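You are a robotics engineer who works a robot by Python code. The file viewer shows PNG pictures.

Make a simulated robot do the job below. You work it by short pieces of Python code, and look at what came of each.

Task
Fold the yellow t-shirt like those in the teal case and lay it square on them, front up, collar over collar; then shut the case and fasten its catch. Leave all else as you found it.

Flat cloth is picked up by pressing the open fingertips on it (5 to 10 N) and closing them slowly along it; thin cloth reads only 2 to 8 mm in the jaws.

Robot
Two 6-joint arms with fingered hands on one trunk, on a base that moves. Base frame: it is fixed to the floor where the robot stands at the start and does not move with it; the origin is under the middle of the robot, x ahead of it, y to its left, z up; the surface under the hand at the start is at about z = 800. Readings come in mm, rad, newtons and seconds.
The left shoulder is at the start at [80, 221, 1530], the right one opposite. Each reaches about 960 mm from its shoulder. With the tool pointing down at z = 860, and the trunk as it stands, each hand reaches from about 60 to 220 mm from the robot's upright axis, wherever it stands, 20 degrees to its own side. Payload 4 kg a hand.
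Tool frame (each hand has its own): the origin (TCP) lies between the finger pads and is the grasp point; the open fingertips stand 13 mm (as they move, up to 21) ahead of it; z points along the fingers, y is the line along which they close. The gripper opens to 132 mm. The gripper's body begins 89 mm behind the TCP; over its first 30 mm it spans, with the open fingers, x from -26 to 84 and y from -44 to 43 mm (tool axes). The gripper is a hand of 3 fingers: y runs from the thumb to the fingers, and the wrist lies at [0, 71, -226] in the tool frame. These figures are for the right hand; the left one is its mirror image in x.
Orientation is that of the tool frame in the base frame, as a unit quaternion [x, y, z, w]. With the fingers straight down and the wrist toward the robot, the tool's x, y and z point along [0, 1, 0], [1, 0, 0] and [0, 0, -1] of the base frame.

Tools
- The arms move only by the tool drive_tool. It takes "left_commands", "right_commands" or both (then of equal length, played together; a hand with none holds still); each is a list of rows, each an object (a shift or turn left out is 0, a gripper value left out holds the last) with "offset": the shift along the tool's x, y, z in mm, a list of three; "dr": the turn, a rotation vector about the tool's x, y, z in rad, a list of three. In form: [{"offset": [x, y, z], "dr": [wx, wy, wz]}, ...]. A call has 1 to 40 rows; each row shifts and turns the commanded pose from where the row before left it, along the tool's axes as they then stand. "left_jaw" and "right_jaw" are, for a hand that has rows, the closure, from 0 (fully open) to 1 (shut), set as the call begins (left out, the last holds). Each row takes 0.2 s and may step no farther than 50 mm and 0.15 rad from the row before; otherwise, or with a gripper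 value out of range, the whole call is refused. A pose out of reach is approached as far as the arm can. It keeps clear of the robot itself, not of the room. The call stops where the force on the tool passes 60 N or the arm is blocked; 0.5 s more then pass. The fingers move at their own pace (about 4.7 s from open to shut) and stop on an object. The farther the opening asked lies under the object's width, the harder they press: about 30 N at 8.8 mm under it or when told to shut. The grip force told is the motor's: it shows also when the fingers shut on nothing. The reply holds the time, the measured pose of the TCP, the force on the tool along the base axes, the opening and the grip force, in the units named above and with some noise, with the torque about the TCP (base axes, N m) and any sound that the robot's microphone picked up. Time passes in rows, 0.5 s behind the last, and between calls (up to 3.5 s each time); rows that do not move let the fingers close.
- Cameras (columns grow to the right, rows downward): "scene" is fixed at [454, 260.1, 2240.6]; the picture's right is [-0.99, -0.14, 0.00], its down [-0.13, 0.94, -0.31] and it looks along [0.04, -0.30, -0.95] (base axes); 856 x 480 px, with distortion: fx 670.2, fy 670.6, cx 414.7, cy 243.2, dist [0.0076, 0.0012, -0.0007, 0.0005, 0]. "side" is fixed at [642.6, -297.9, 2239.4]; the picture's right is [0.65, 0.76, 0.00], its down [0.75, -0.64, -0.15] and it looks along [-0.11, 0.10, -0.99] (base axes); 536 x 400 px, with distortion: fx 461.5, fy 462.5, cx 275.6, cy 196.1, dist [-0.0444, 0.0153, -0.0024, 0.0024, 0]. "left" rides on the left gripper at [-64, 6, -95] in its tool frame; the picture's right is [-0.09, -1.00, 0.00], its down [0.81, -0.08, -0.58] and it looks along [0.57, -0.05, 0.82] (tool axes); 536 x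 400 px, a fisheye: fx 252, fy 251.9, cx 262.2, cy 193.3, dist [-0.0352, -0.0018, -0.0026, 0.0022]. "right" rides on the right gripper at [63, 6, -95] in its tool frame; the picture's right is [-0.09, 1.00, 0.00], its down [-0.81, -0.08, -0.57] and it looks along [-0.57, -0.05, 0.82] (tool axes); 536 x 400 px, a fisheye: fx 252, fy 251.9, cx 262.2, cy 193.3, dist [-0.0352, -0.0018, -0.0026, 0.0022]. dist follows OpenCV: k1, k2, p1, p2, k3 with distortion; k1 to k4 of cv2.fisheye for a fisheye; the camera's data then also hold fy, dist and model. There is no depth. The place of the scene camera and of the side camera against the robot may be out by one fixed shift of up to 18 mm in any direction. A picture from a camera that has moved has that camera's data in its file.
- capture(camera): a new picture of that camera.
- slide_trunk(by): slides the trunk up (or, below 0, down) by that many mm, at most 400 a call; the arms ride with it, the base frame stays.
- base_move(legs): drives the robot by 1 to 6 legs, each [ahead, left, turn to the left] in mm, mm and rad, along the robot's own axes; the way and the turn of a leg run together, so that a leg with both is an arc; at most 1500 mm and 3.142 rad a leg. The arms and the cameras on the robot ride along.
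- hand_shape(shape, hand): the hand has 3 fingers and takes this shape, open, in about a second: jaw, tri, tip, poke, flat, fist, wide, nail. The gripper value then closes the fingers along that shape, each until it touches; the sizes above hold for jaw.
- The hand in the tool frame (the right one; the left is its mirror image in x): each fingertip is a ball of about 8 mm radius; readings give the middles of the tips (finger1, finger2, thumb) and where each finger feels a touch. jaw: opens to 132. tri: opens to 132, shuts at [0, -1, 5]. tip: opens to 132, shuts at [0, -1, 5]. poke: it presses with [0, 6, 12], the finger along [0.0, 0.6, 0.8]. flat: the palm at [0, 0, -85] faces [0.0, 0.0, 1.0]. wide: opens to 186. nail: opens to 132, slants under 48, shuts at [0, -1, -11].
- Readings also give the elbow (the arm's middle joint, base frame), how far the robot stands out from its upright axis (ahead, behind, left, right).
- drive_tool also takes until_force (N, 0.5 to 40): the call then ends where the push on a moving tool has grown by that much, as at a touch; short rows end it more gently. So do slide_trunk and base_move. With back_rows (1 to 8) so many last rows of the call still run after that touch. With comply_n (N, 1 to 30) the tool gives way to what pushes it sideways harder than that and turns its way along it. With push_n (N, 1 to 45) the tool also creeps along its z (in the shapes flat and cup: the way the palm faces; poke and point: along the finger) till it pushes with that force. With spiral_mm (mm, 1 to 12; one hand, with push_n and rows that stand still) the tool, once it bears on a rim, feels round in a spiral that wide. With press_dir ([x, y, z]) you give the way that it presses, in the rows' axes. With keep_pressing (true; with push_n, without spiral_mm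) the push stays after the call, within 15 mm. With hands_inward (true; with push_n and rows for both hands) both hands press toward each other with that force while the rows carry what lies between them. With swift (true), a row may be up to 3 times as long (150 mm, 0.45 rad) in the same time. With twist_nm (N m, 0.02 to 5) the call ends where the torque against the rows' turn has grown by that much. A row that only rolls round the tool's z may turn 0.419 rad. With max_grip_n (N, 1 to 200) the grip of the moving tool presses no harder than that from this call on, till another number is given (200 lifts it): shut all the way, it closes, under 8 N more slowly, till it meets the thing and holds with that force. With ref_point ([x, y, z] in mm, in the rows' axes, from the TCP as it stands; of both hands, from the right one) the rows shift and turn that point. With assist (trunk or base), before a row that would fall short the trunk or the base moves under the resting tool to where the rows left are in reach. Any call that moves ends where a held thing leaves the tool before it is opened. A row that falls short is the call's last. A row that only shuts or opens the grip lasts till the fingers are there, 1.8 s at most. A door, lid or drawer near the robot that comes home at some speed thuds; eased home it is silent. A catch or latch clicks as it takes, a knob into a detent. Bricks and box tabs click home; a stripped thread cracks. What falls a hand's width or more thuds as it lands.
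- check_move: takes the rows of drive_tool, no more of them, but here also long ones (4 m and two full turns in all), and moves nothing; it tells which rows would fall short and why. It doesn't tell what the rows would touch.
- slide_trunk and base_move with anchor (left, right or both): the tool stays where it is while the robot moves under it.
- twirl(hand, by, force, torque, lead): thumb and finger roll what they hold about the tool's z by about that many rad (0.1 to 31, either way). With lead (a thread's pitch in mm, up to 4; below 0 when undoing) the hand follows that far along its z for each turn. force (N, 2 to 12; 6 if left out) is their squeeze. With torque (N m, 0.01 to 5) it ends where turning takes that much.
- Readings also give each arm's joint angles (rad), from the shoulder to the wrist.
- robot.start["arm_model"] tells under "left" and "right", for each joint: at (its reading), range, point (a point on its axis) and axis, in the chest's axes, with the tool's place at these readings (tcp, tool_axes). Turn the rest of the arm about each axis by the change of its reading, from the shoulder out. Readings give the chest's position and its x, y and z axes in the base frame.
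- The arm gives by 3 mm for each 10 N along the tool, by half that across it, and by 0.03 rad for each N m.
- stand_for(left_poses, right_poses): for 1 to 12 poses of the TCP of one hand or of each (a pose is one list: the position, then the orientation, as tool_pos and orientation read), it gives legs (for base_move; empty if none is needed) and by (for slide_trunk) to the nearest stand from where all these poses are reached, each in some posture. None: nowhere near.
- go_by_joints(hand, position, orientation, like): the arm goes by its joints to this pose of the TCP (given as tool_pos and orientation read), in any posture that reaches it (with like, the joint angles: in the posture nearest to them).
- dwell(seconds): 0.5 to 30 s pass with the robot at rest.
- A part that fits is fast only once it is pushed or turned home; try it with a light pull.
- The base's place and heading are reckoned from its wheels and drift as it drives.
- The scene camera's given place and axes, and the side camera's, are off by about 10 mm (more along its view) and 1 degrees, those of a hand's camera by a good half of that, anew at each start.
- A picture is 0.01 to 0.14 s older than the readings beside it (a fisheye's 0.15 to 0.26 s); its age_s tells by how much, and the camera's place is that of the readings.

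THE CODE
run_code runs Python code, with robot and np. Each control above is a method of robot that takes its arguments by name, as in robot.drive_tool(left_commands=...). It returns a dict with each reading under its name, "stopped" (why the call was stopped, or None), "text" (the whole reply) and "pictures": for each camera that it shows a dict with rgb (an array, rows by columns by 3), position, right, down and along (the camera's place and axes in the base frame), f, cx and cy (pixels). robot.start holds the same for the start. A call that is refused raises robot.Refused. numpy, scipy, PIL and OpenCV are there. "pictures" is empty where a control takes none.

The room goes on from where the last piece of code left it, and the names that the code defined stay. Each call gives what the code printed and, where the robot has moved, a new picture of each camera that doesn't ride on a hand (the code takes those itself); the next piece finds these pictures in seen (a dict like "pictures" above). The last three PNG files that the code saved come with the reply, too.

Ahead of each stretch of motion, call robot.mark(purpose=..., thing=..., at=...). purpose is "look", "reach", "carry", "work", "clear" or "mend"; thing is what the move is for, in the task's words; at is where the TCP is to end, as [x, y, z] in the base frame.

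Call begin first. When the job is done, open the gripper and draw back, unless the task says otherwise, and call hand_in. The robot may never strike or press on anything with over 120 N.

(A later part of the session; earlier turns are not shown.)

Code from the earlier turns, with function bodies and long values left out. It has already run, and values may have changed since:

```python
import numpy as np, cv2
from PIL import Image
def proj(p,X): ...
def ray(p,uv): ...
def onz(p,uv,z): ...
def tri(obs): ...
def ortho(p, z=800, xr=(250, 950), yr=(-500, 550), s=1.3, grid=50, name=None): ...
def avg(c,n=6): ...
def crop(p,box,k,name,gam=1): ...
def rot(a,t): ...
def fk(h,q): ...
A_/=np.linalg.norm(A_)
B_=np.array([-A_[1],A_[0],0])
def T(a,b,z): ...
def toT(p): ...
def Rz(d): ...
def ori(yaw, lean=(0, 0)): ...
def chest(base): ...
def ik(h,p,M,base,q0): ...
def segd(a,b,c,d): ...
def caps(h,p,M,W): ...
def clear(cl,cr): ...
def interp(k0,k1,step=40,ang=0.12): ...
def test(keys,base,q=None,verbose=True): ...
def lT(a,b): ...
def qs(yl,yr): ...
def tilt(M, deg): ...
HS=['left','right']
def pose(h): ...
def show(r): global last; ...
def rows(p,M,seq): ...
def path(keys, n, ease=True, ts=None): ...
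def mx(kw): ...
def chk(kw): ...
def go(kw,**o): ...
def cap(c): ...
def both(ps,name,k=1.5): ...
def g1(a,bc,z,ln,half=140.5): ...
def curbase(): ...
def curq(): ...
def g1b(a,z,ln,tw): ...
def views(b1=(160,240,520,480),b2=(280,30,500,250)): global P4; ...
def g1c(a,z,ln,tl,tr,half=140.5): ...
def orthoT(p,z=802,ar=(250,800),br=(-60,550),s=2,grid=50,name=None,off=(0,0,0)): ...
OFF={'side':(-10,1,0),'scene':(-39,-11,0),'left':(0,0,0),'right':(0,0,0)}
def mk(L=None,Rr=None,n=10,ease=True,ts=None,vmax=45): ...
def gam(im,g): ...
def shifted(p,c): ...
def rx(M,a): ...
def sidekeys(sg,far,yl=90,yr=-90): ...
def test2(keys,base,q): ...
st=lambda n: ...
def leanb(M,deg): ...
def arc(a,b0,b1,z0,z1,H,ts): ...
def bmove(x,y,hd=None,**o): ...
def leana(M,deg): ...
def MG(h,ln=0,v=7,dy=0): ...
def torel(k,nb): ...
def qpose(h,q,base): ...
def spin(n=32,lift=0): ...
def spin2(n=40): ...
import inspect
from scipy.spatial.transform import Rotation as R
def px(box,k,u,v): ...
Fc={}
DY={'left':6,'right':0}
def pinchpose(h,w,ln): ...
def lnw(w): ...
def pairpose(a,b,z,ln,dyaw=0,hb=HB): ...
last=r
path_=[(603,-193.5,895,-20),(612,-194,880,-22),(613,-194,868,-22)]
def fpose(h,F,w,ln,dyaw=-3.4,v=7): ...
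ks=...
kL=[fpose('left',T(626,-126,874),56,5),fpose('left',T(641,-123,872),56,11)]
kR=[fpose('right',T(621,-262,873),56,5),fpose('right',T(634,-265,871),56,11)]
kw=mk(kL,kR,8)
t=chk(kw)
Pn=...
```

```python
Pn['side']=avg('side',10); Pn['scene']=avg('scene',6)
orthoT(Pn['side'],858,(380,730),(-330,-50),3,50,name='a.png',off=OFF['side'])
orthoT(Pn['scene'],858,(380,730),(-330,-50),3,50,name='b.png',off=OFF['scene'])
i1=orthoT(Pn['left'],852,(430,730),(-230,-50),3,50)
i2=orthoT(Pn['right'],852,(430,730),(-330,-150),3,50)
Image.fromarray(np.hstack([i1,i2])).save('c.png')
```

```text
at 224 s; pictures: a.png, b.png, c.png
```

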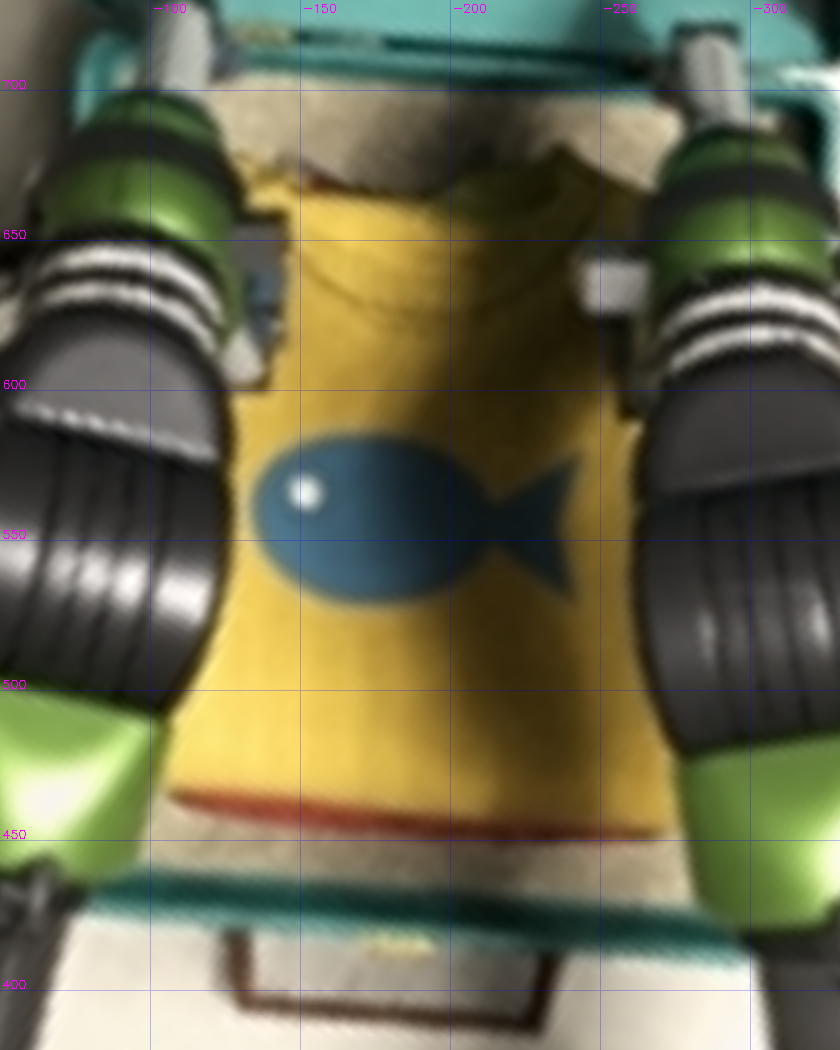

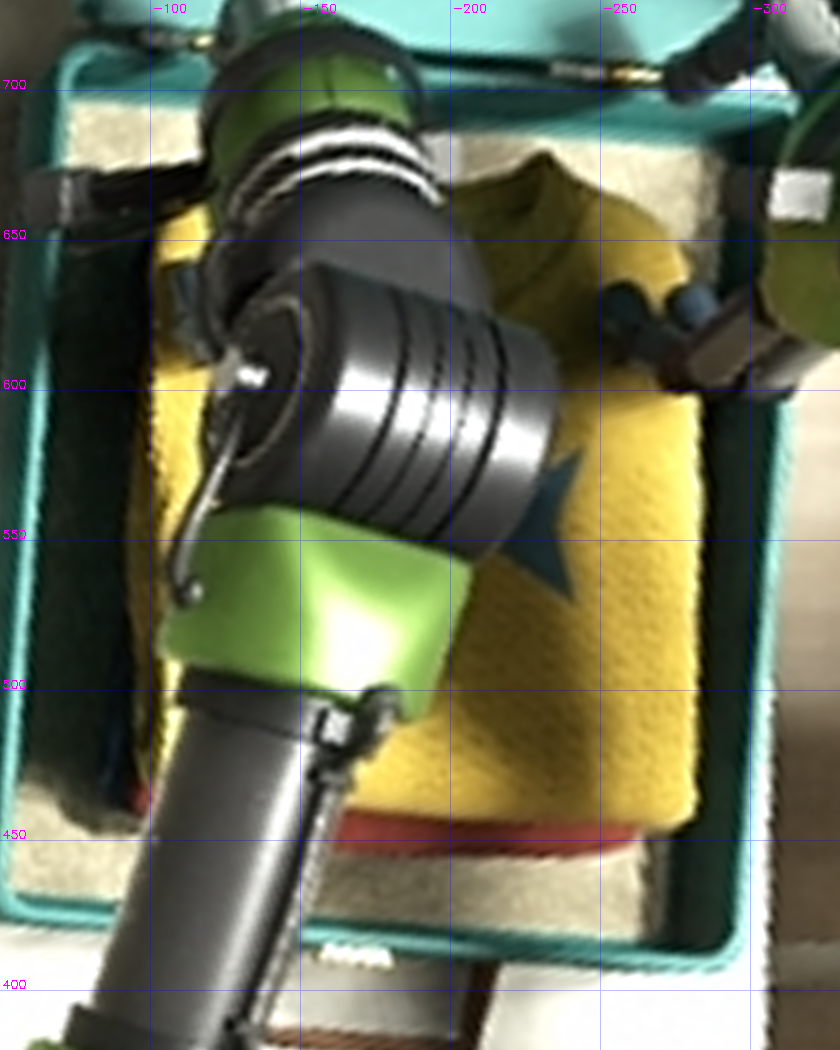

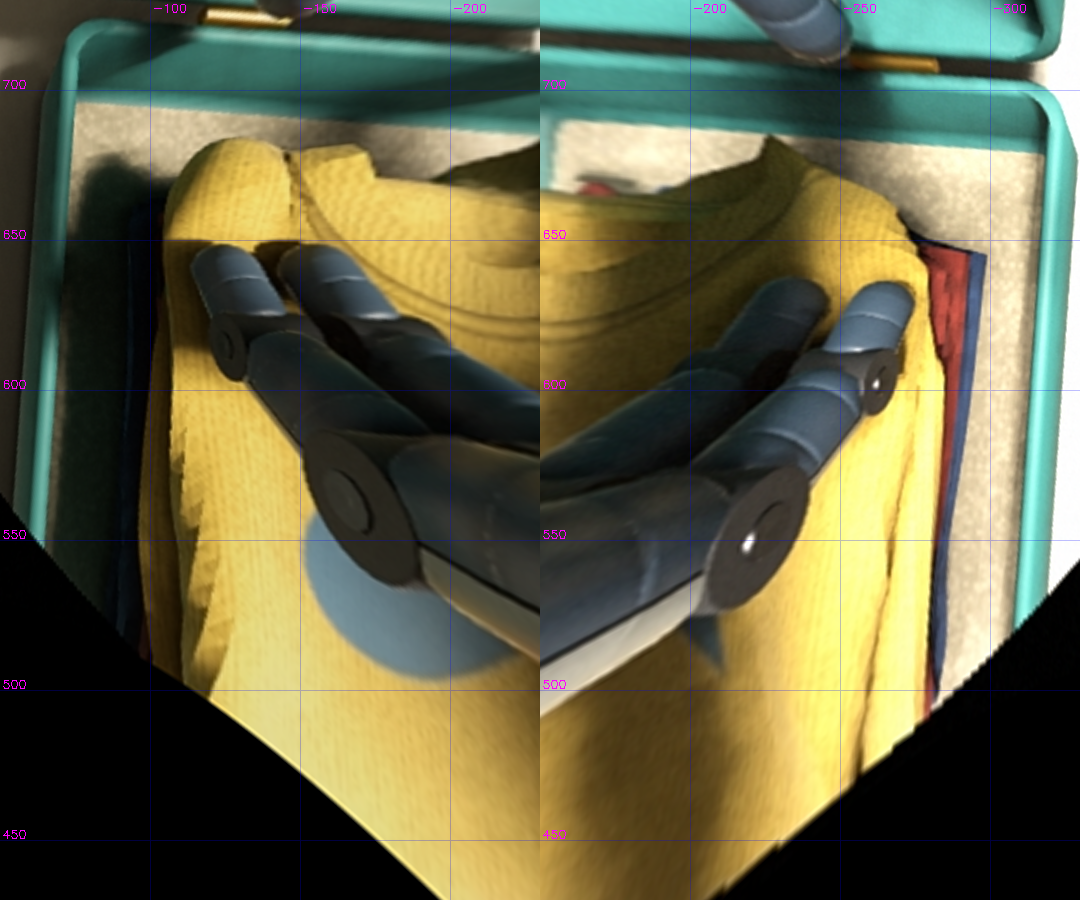

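```python
robot.mark(purpose='mend',thing='yellow t-shirt',at=[float(x) for x in T(661,-198,879)])
kk={}
for h in HS:
    p,M=pose(h); kk[h]=[(p-12*A_-4*B_+np.array([0,0,0.5 if h=='left' else -0.5]),M)]
go(mk(kk['left'],kk['right'],5))
for h in HS:
    p,M=pose(h); kk[h]=[(p+np.array([0,0,22]),M),(p+np.array([0,0,50])-25*A_,M)]
robot.mark(purpose='clear',thing='yellow t-shirt',at=[float(x) for x in T(636,-198,929)])
go(mk(kk['left'],kk['right'],6))
Pn={c:avg(c,6) for c in ['left','right','scene','side']}
both(Pn,'a.png')
orthoT(Pn['side'],858,(380,730),(-330,-50),3,50,name='b.png',off=OFF['side'])
i1=orthoT(Pn['left'],855,(400,730),(-230,-50),3,50)
i2=orthoT(Pn['right'],855,(400,730),(-330,-150),3,50)
Image.fromarray(np.hstack([i1,i2])).save('c.png')
```

```text
t 225.5 stopped: None base [-71.5, -152.2, -0.208] chest z 1407.8
  left [641.2, -218.2, 878.8] T [ 665.6 -125.6  878.8] F [1.7, 0.9, 2.0] open 55.9 grip 0.1 q [-0.23  0.4   1.31 -0.21 -0.84 -2.69]
  right [612.2, -361.3, 878.6] T [ 657.  -271.4  878.6] F [0.5, 0.6, 1.5] open 55.6 grip 0.0 q [-0.25  0.41  1.29 -0.13 -0.81 -2.83]
   ["left joints allow a turn about the tool's z of: [0.175, -2.618]", "right joints allow a turn about the tool's z of: [2.443, 0.0]"]
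t 227.3 stopped: None base [-71.6, -152.2, -0.208] chest z 1407.8
  left [615.5, -214.4, 928.0] T [ 639.6 -125.5  928. ] F [0.4, 0.5, -0.8] open 56.7 grip 0.0 q [-0.24  0.34  1.54 -0.2  -1.01 -2.72]
  right [587.1, -357.6, 929.1] T [ 631.7 -271.2  929.1] F [0.0, 0.3, 0.1] open 56.0 grip 0.0 q [-0.26  0.35  1.52 -0.12 -0.98 -2.84]
   ["left joints allow a turn about the tool's z of: [0.175, -1.92]", "right joints allow a turn about the tool's z of: [2.094, 0.0]"]
at 227 s; pictures: scene, side, a.png, b.png, c.png
```

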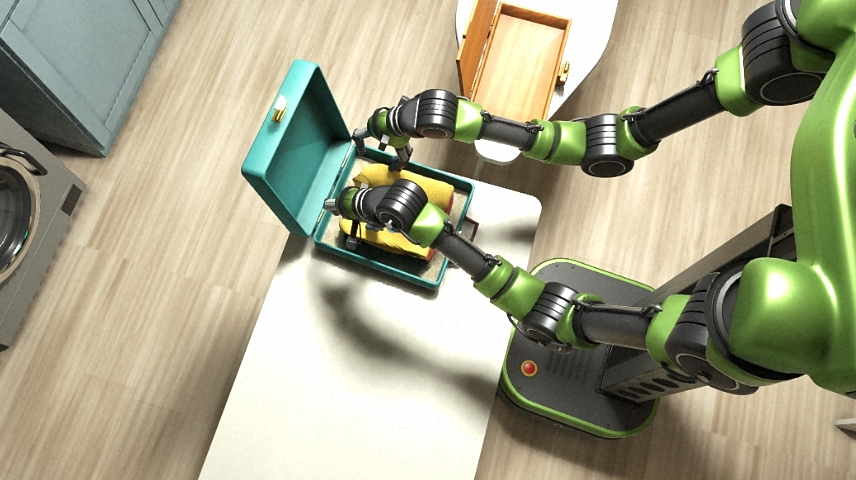

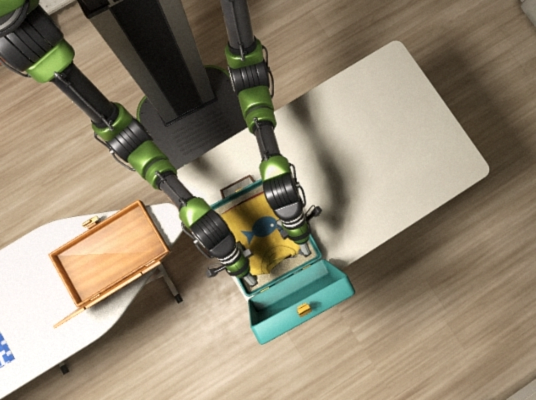

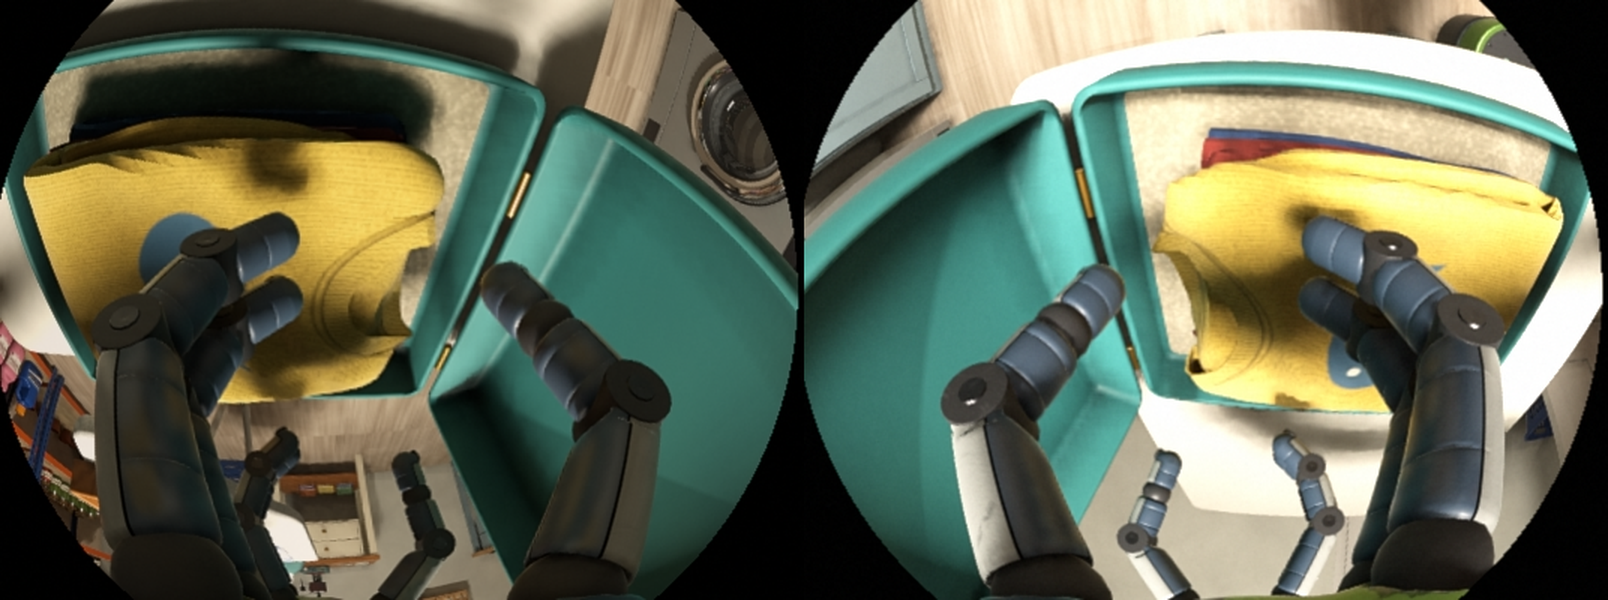

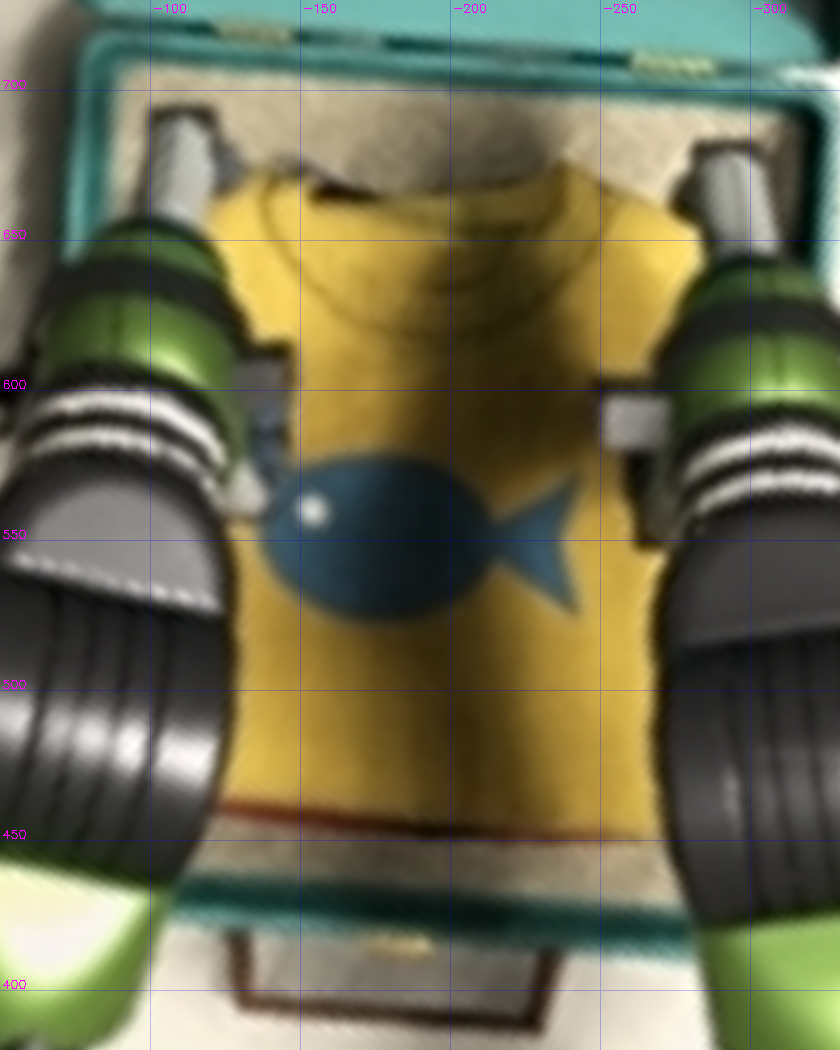

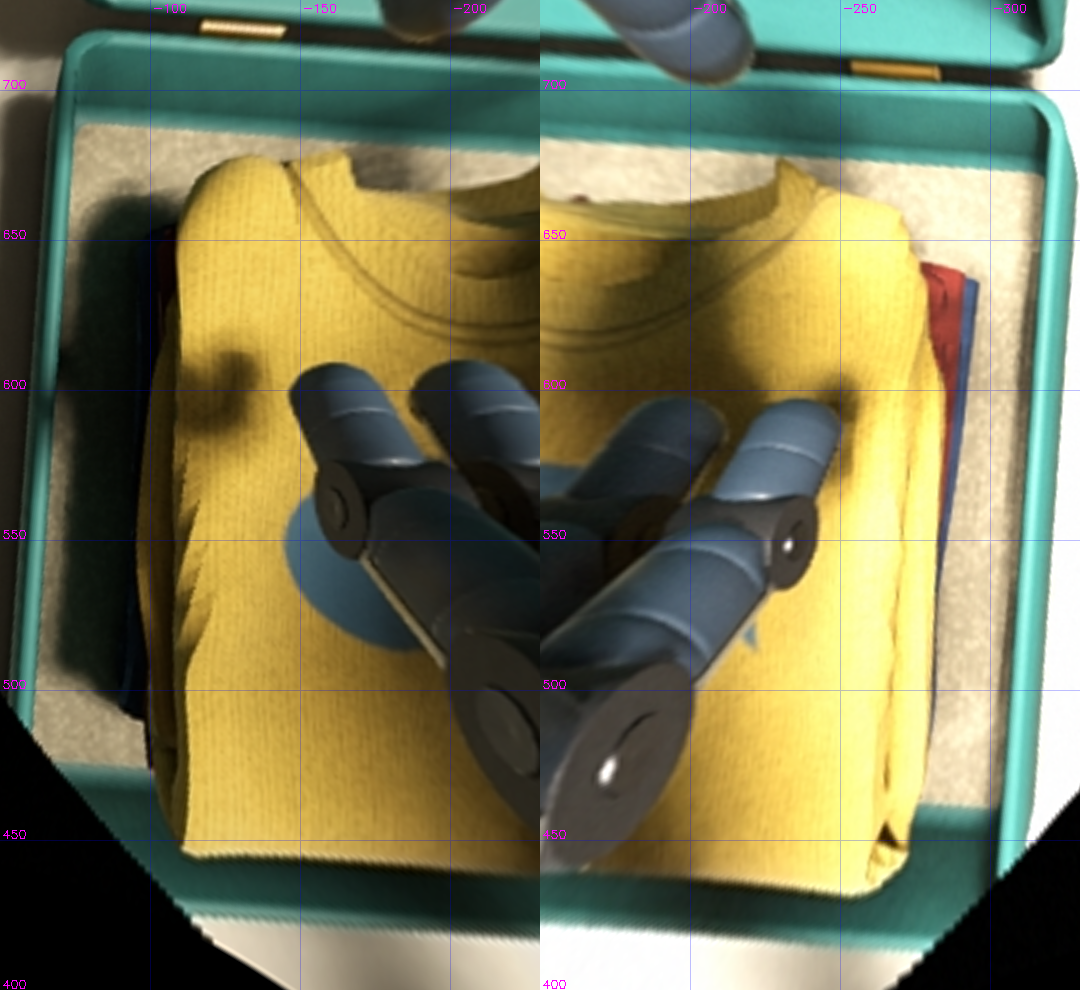

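```python
Pq={c:avg(c,16) for c in ['side','scene']}
crop(Pq['scene'],(255,80,305,135),18,'a.png',1.0)
crop(Pq['side'],(285,290,325,325),24,'b.png',1.0)
crop(Pq['scene'],(230,45,370,250),5,'c.png',1.0)
```

```text
at 227 s; pictures: a.png, b.png, c.png
```

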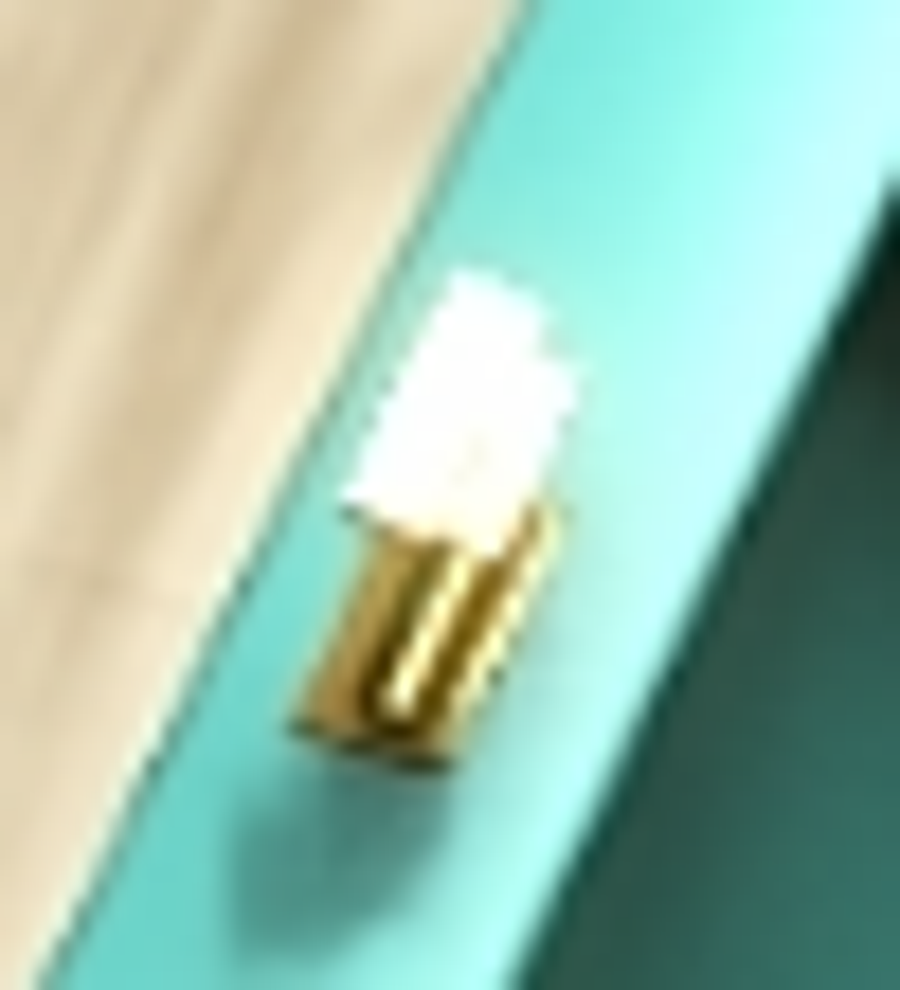

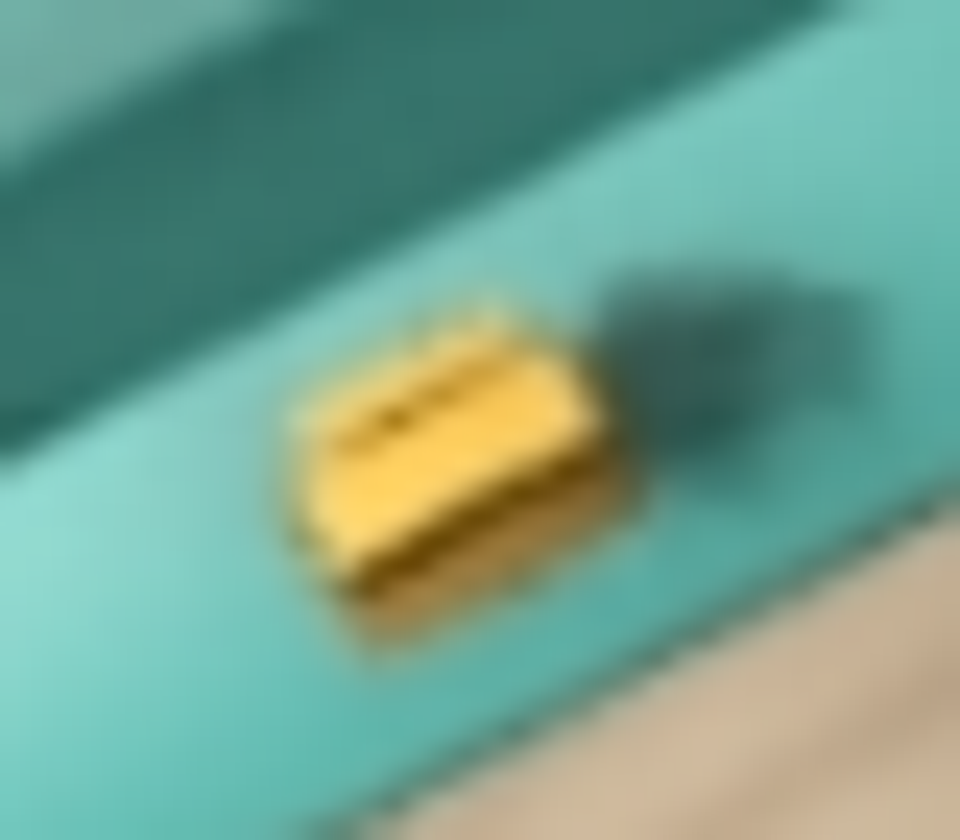

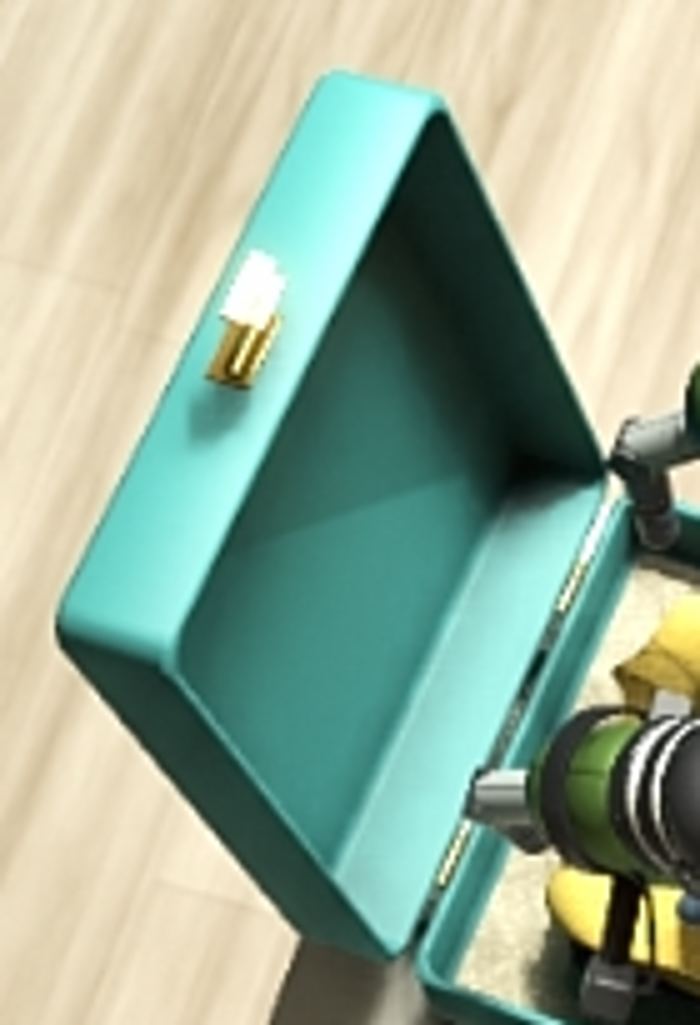

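```python
crop(Pq['side'],(235,250,365,355),9,'a.png',1.0)
crop(Pn['left'],(300,60,536,400),4,'b.png',0.8)
crop(Pn['right'],(0,50,236,400),4,'c.png',0.8)
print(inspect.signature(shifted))
```

```text
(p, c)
at 227 s; pictures: a.png, b.png, c.png
```

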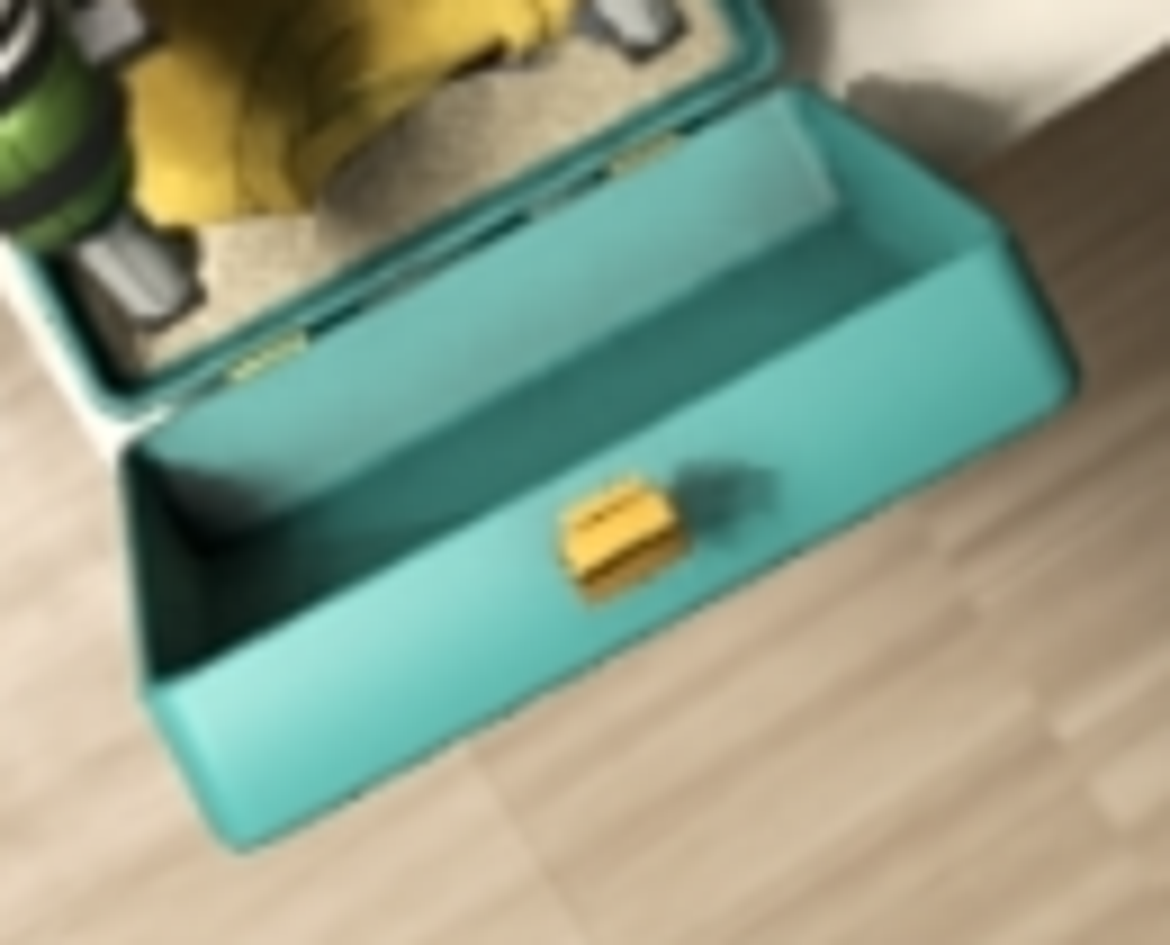

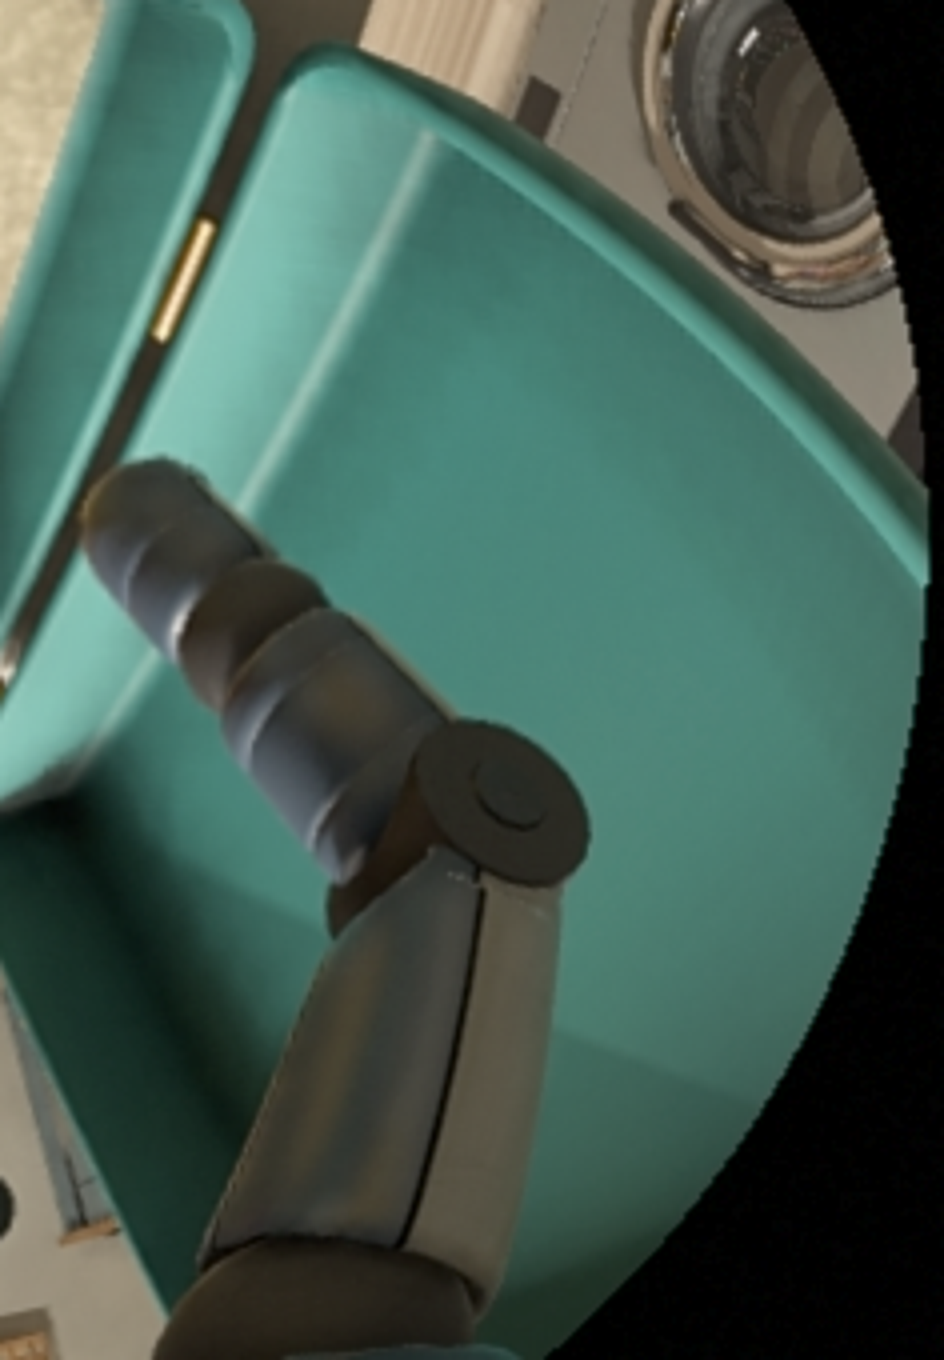

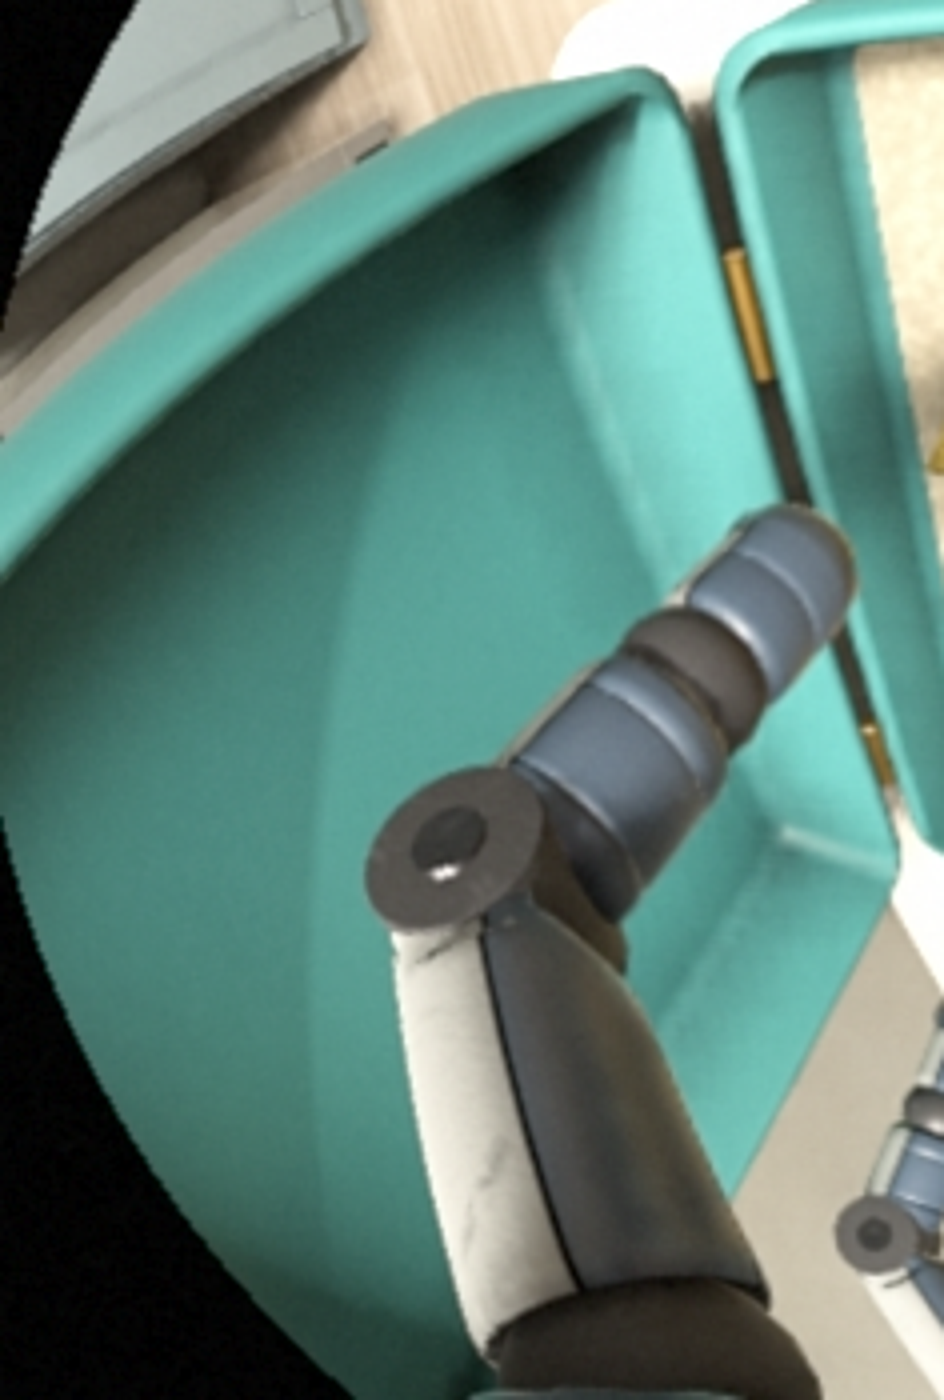

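```python
def ray(p,uv):
    o=np.array(p['position'],float); x=onz(p,uv,0.0); 
    if np.dot(x-o,np.array(p['along']))<-1e9: pass
    d=x-o; return o,d/np.linalg.norm(d)
def tri2(obs):
    A=np.zeros((3,3));b=np.zeros(3);rs=[]
    for p,uv in obs:
        o,d=ray(p,uv); P=np.eye(3)-np.outer(d,d); A+=P; b+=P@o; rs.append((o,P))
    x=np.linalg.solve(A,b); return x,[round(float(np.linalg.norm(P@(x-o))),1) for o,P in rs]
def P_(box,k,u,v): return (box[0]+(u+0.5)/k-0.5,box[1]+(v+0.5)/k-0.5)
Lc,Rc=Pn['left'],Pn['right']
for nm,ul,ur in [('Lpin outer',P_((300,60),4,205,220),P_((0,50),4,888,785)),('Lpin inner',P_((300,60),4,160,340),P_((0,50),4,872,727)),
                 ('Rpin inner',(448/1.5,347/1.5),P_((0,50),4,765,380)),('Rpin outer',(437/1.5,371/1.5),P_((0,50),4,735,250))]:
    x,e=tri2([(Lc,ul),(Rc,ur)]); print(nm,np.round(toT(x),1),e)
Sc,Sd=shifted(Pq['scene'],'scene'),shifted(Pq['side'],'side')
for nm,us,ud in [('Lrim',(168,668),(1003,228)),('Lback',(58,630),(1080,385)),('Rrim',(442,97),(145,695)),('Rback',(328,70),(238,852)),('Lpin',(455,860),(645,155)),('Rpin',(575,585),(268,358))]:
    x,e=tri2([(Sc,P_((230,45),5,*us)),(Sd,P_((235,250),9,*ud))]); print(nm,np.round(toT(x),1),e)
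x,e=tri2([(Sc,P_((255,80),18,460,410)),(Sd,P_((285,290),24,450,450))]); print('hasp tip',np.round(toT(x),1),e)
x,e=tri2([(Sc,P_((255,80),18,290,728)),(Sd,P_((285,290),24,650,500))]); print('hasp base back left',np.round(toT(x),1),e)
```

```text
Traceback (most recent call last):
  File "code87", line 2, in ray
    o=np.array(p['position'],float); x=onz(p,uv,0.0);
                                       ~~~^^^^^^^^^^
  File "code2", line 31, in onz
    d=ray(p,uv);o=np.array(p['position']);return o+d*(z-o[2])/d[2]
  File "code87", line 2, in ray
    o=np.array(p['position'],float); x=onz(p,uv,0.0);
                                       ~~~^^^^^^^^^^
  File "code2", line 31, in onz
    d=ray(p,uv);o=np.array(p['position']);return o+d*(z-o[2])/d[2]
RecursionError: maximum recursion depth exceeded
at 227 s; pictures: none, as the robot has not moved
```

```python
import cv2
print({k:v for k,v in Lc.items() if k!='rgb'}); print({k:v for k,v in Sc.items() if k!='rgb'})
def ray(p,uv):
    K=np.array([[p['f'],0,p['cx']],[0,p.get('fy',p['f']),p['cy']],[0,0,1]],float); D=np.array(p.get('dist',[0,0,0,0]),float)
    pt=np.array([[uv]],float)
    if 'fish' in str(p.get('model','')): x,y=cv2.fisheye.undistortPoints(pt,K,D[:4].reshape(4,1))[0,0]
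    else: x,y=cv2.undistortPoints(pt,K,D)[0,0]
    d=x*np.array(p['right'])+y*np.array(p['down'])+np.array(p['along']); return d/np.linalg.norm(d)
for p in (Lc,Rc,Sc,Sd) if 'Sd' in globals() else (Lc,Rc):
    print(proj(p,onz(p,(340,120),840)))
def tri2(obs):
    A=np.zeros((3,3));b=np.zeros(3);rs=[]
    for p,uv in obs:
        o=np.array(p['position'],float);d=ray(p,uv); P=np.eye(3)-np.outer(d,d); A+=P; b+=P@o; rs.append((o,P))
    x=np.linalg.solve(A,b); return x,[round(float(np.linalg.norm(P@(x-o))),1) for o,P in rs]
```

```text
{'position': array([ 602. , -137.2, 1010.6]), 'right': array([9.861e-01, 4.000e-04, 1.661e-01]), 'down': array([-0.1154, -0.7181,  0.6863]), 'along': array([ 0.1195, -0.6959, -0.7081]), 'f': 252.0, 'cx': 262.2, 'cy': 193.3, 'fy': 251.9, 'dist': array([-0.0352, -0.0018, -0.0026,  0.0022]), 'model': 'fisheye', 'age_s': 0.217}
Traceback (most recent call last):
  File "code88", line 2, in <module>
    print({k:v for k,v in Lc.items() if k!='rgb'}); print({k:v for k,v in Sc.items() if k!='rgb'})
                                                                          ^^
NameError: name 'Sc' is not defined
at 227 s; pictures: none, as the robot has not moved
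```

```python
Sc,Sd=shifted(Pq['scene'],'scene'),shifted(Pq['side'],'side')
def ray(p,uv):
    K=np.array([[p['f'],0,p['cx']],[0,p.get('fy',p['f']),p['cy']],[0,0,1]],float); D=np.array(p.get('dist',[0,0,0,0]),float)
    pt=np.array([[uv]],float)
    if 'fish' in str(p.get('model','')): x,y=cv2.fisheye.undistortPoints(pt,K,D[:4].reshape(4,1))[0,0]
    else: x,y=cv2.undistortPoints(pt,K,D)[0,0]
    d=x*np.array(p['right'])+y*np.array(p['down'])+np.array(p['along']); return d/np.linalg.norm(d)
for p in (Lc,Rc,Sc,Sd): print(np.round(proj(p,onz(p,(340,120),840)),2))
def tri2(obs):
    A=np.zeros((3,3));b=np.zeros(3);rs=[]
    for p,uv in obs:
        o=np.array(p['position'],float);d=ray(p,uv); P=np.eye(3)-np.outer(d,d); A+=P; b+=P@o; rs.append((o,P))
    x=np.linalg.solve(A,b); return x,[round(float(np.linalg.norm(P@(x-o))),1) for o,P in rs]
for nm,ul,ur in [('Lpin outer',P_((300,60),4,205,220),P_((0,50),4,888,785)),('Lpin inner',P_((300,60),4,160,340),P_((0,50),4,872,727)),
                 ('Rpin inner',(448/1.5,347/1.5),P_((0,50),4,765,380)),('Rpin outer',(437/1.5,371/1.5),P_((0,50),4,735,250))]:
    x,e=tri2([(Lc,ul),(Rc,ur)]); print(nm,np.round(toT(x),1),e)
for nm,us,ud in [('Lrim',(168,668),(1003,228)),('Lback',(58,630),(1080,385)),('Rrim',(442,97),(145,695)),('Rback',(328,70),(238,852)),('Lpin',(455,860),(645,155)),('Rpin',(575,585),(268,358))]:
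    x,e=tri2([(Sc,P_((230,45),5,*us)),(Sd,P_((235,250),9,*ud))]); print(nm,np.round(toT(x),1),e)
x,e=tri2([(Sc,P_((255,80),18,460,410)),(Sd,P_((285,290),24,450,450))]); print('hasp tip',np.round(toT(x),1),e)
x,e=tri2([(Sc,P_((255,80),18,290,728)),(Sd,P_((285,290),24,650,500))]); print('hasp base back left',np.round(toT(x),1),e)
```

```text
[339.99 119.98]
[339.98 120.  ]
[339.98 119.96]
[340.02 120.  ]
Lpin outer [ 718.9 -116.   855.8] [1.2, 1.2]
Lpin inner [ 716.7 -143.3  856.3] [2.1, 2.1]
Rpin inner [ 709.1 -253.7  856.1] [1.6, 1.6]
Rpin outer [ 707.1 -283.2  856.1] [2.3, 2.3]
Lrim [ 773.2  -81.9 1130.6] [4.1, 4.1]
Lback [ 818.6  -86.9 1125.3] [4.2, 4.2]
Rrim [ 754.8 -337.3 1122.8] [3.3, 3.3]
Rback [ 802.  -338.5 1119.6] [3.4, 3.4]
Lpin [ 720.2 -133.9  836.1] [1.1, 1.1]
Rpin [ 709.1 -275.9  837.2] [1.0, 1.0]
hasp tip [ 777.3 -210.2 1180.9] [5.3, 5.3]
hasp base back left [ 798.7 -195.5 1131.8] [3.5, 3.5]
at 227 s; pictures: none, as the robot has not moved
```

```python
CA=-4.15
U_=Rz(CA)@A_; V_=Rz(CA)@B_; Z_=np.array([0,0,1.0]); H_=T(713,-199,856)
def lidpt(th,r,t,v):
    c,s=np.cos(np.radians(th)),np.sin(np.radians(th))
    return H_+r*(-c*U_+s*Z_)+t*(s*U_+c*Z_)+v*V_
def toC(p): d=np.array(p)-H_; return np.array([d@U_,d@V_,d[2]])
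SG={'left':1,'right':-1}
def sideM(h,ln,vt,roll=0):
    l,v=np.radians(ln),np.radians(vt)
    d=np.sin(l)*U_-np.cos(l)*Z_; y=-np.cos(l)*U_-np.sin(l)*Z_
    z=np.cos(v)*d-SG[h]*np.sin(v)*V_; x=np.cross(y,z)
    return np.column_stack([x,y,z])@R.from_rotvec([0,0,np.radians(roll)*(-SG[h])]).as_matrix()
def sidepose(h,th,ln,vt=22,roll=0,gap=0,r=235,t=25):
    M=sideM(h,ln,vt,roll); ball=np.array([12*SG[h],8,5.])
    return (lidpt(th,r,t,SG[h]*(128+8.5+gap))-M@ball,M)
print(np.round(pose('left')[1],2),np.round(sideM('left',11,7),2))
for ln,roll in [(30,0),(30,10),(40,0),(40,10),(45,-10)]:
    print(ln,roll)
    test([[sidepose(h,th,ln,22,roll) for h in HS] for th in (100,75,50,25,0)],curbase(),curq())
```

```text
[[-0.12 -0.98  0.16]
 [-0.98  0.09 -0.16]
 [ 0.14 -0.18 -0.97]] [[-0.23 -0.96  0.16]
 [-0.96  0.21 -0.16]
 [ 0.12 -0.19 -0.97]]
30 0
err 0 margin -0.26 clear 247 L [ 0.04  0.66  1.32  0.49 -0.78 -3.26] R [ 0.    0.65  1.33  0.42 -0.77 -3.19]
err 0 margin -0.20 clear 247 L [ 0.06  0.41  1.76  0.43 -0.97 -3.16] R [-0.    0.4   1.78  0.35 -0.95 -3.1 ]
err 0 margin -0.17 clear 247 L [ 0.07  0.14  2.04  0.44 -0.97 -3.18] R [-0.    0.13  2.05  0.35 -0.95 -3.1 ]
err 0 margin -0.31 clear 247 L [ 0.09 -0.12  2.09  0.54 -0.8  -3.31] R [-0.   -0.13  2.1   0.42 -0.76 -3.2 ]
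err 0 margin -0.61 clear 247 L [ 0.1  -0.25  1.92  0.78 -0.57 -3.62] R [-0.01 -0.26  1.93  0.62 -0.49 -3.45]
30 10
err 0 margin 0.01 clear 249 L [ 0.03  0.65  1.34  0.3  -0.79 -2.99] R [-0.02  0.65  1.35  0.23 -0.79 -2.92]
err 0 margin 0.05 clear 249 L [ 0.03  0.4   1.78  0.27 -0.98 -2.93] R [-0.02  0.4   1.79  0.19 -0.97 -2.86]
err 0 margin 0.06 clear 249 L [ 0.04  0.13  2.05  0.28 -0.98 -2.94] R [-0.03  0.13  2.06  0.18 -0.97 -2.86]
err 0 margin -0.03 clear 249 L [ 0.06 -0.13  2.11  0.34 -0.79 -3.03] R [-0.04 -0.14  2.12  0.21 -0.77 -2.9 ]
err 0 margin -0.24 clear 249 L [ 0.06 -0.26  1.94  0.52 -0.52 -3.24] R [-0.04 -0.26  1.94  0.31 -0.47 -3.02]
40 0
err 0 margin -0.42 clear 247 L [ 0.05  0.57  1.38  0.62 -0.62 -3.42] R [-0.    0.56  1.4   0.53 -0.59 -3.34]
err 0 margin -0.34 clear 247 L [ 0.06  0.32  1.81  0.52 -0.77 -3.29] R [-0.    0.31  1.82  0.43 -0.74 -3.21]
err 0 margin -0.33 clear 247 L [ 0.07  0.04  2.05  0.56 -0.75 -3.33] R [-0.    0.03  2.07  0.44 -0.71 -3.23]
err 0 margin -0.57 clear 247 L [ 0.09 -0.2   2.08  0.76 -0.59 -3.57] R [-0.01 -0.22  2.09  0.59 -0.52 -3.41]
err 0 margin -1.11 clear 247 L [ 0.11 -0.3   1.88  1.24 -0.43 -4.11] R [-0.01 -0.32  1.89  1.12 -0.31 -3.98]
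40 10
err 0 margin -0.09 clear 249 L [ 0.03  0.56  1.41  0.39 -0.61 -3.09] R [-0.02  0.55  1.42  0.29 -0.59 -3.  ]
err 0 margin -0.04 clear 249 L [ 0.04  0.31  1.83  0.33 -0.77 -3.01] R [-0.02  0.3   1.84  0.23 -0.75 -2.92]
err 0 margin -0.04 clear 249 L [ 0.05  0.04  2.07  0.35 -0.74 -3.04] R [-0.03  0.03  2.08  0.22 -0.72 -2.93]
err 0 margin -0.21 clear 249 L [ 0.06 -0.22  2.1   0.5  -0.54 -3.21] R [-0.04 -0.22  2.1   0.29 -0.5  -3.01]
err 0 margin -0.71 clear 249 L [ 0.07 -0.32  1.9   0.96 -0.32 -3.71] R [-0.05 -0.32  1.9   0.64 -0.22 -3.38]
45 -10
err 0 margin -0.87 clear 244 L [ 0.06  0.55  1.37  0.95 -0.59 -3.87] R [ 0.02  0.53  1.39  0.87 -0.56 -3.8 ]
err 0 margin -0.75 clear 244 L [ 0.08  0.29  1.8   0.8  -0.71 -3.68] R [ 0.02  0.28  1.81  0.7  -0.67 -3.6 ]
err 0 margin -0.74 clear 244 L [ 0.1   0.02  2.03  0.86 -0.7  -3.74] R [ 0.02  0.    2.05  0.74 -0.65 -3.65]
err 0 margin -1.07 clear 244 L [ 0.13 -0.22  2.05  1.13 -0.6  -4.07] R [ 0.03 -0.24  2.06  1.02 -0.5  -3.98]
err 0 margin -1.63 clear 244 L [ 0.15 -0.31  1.83  1.59 -0.55 -4.62] R [ 0.03 -0.32  1.84  1.62 -0.43 -4.64]
at 227 s; pictures: none, as the robot has not moved
```

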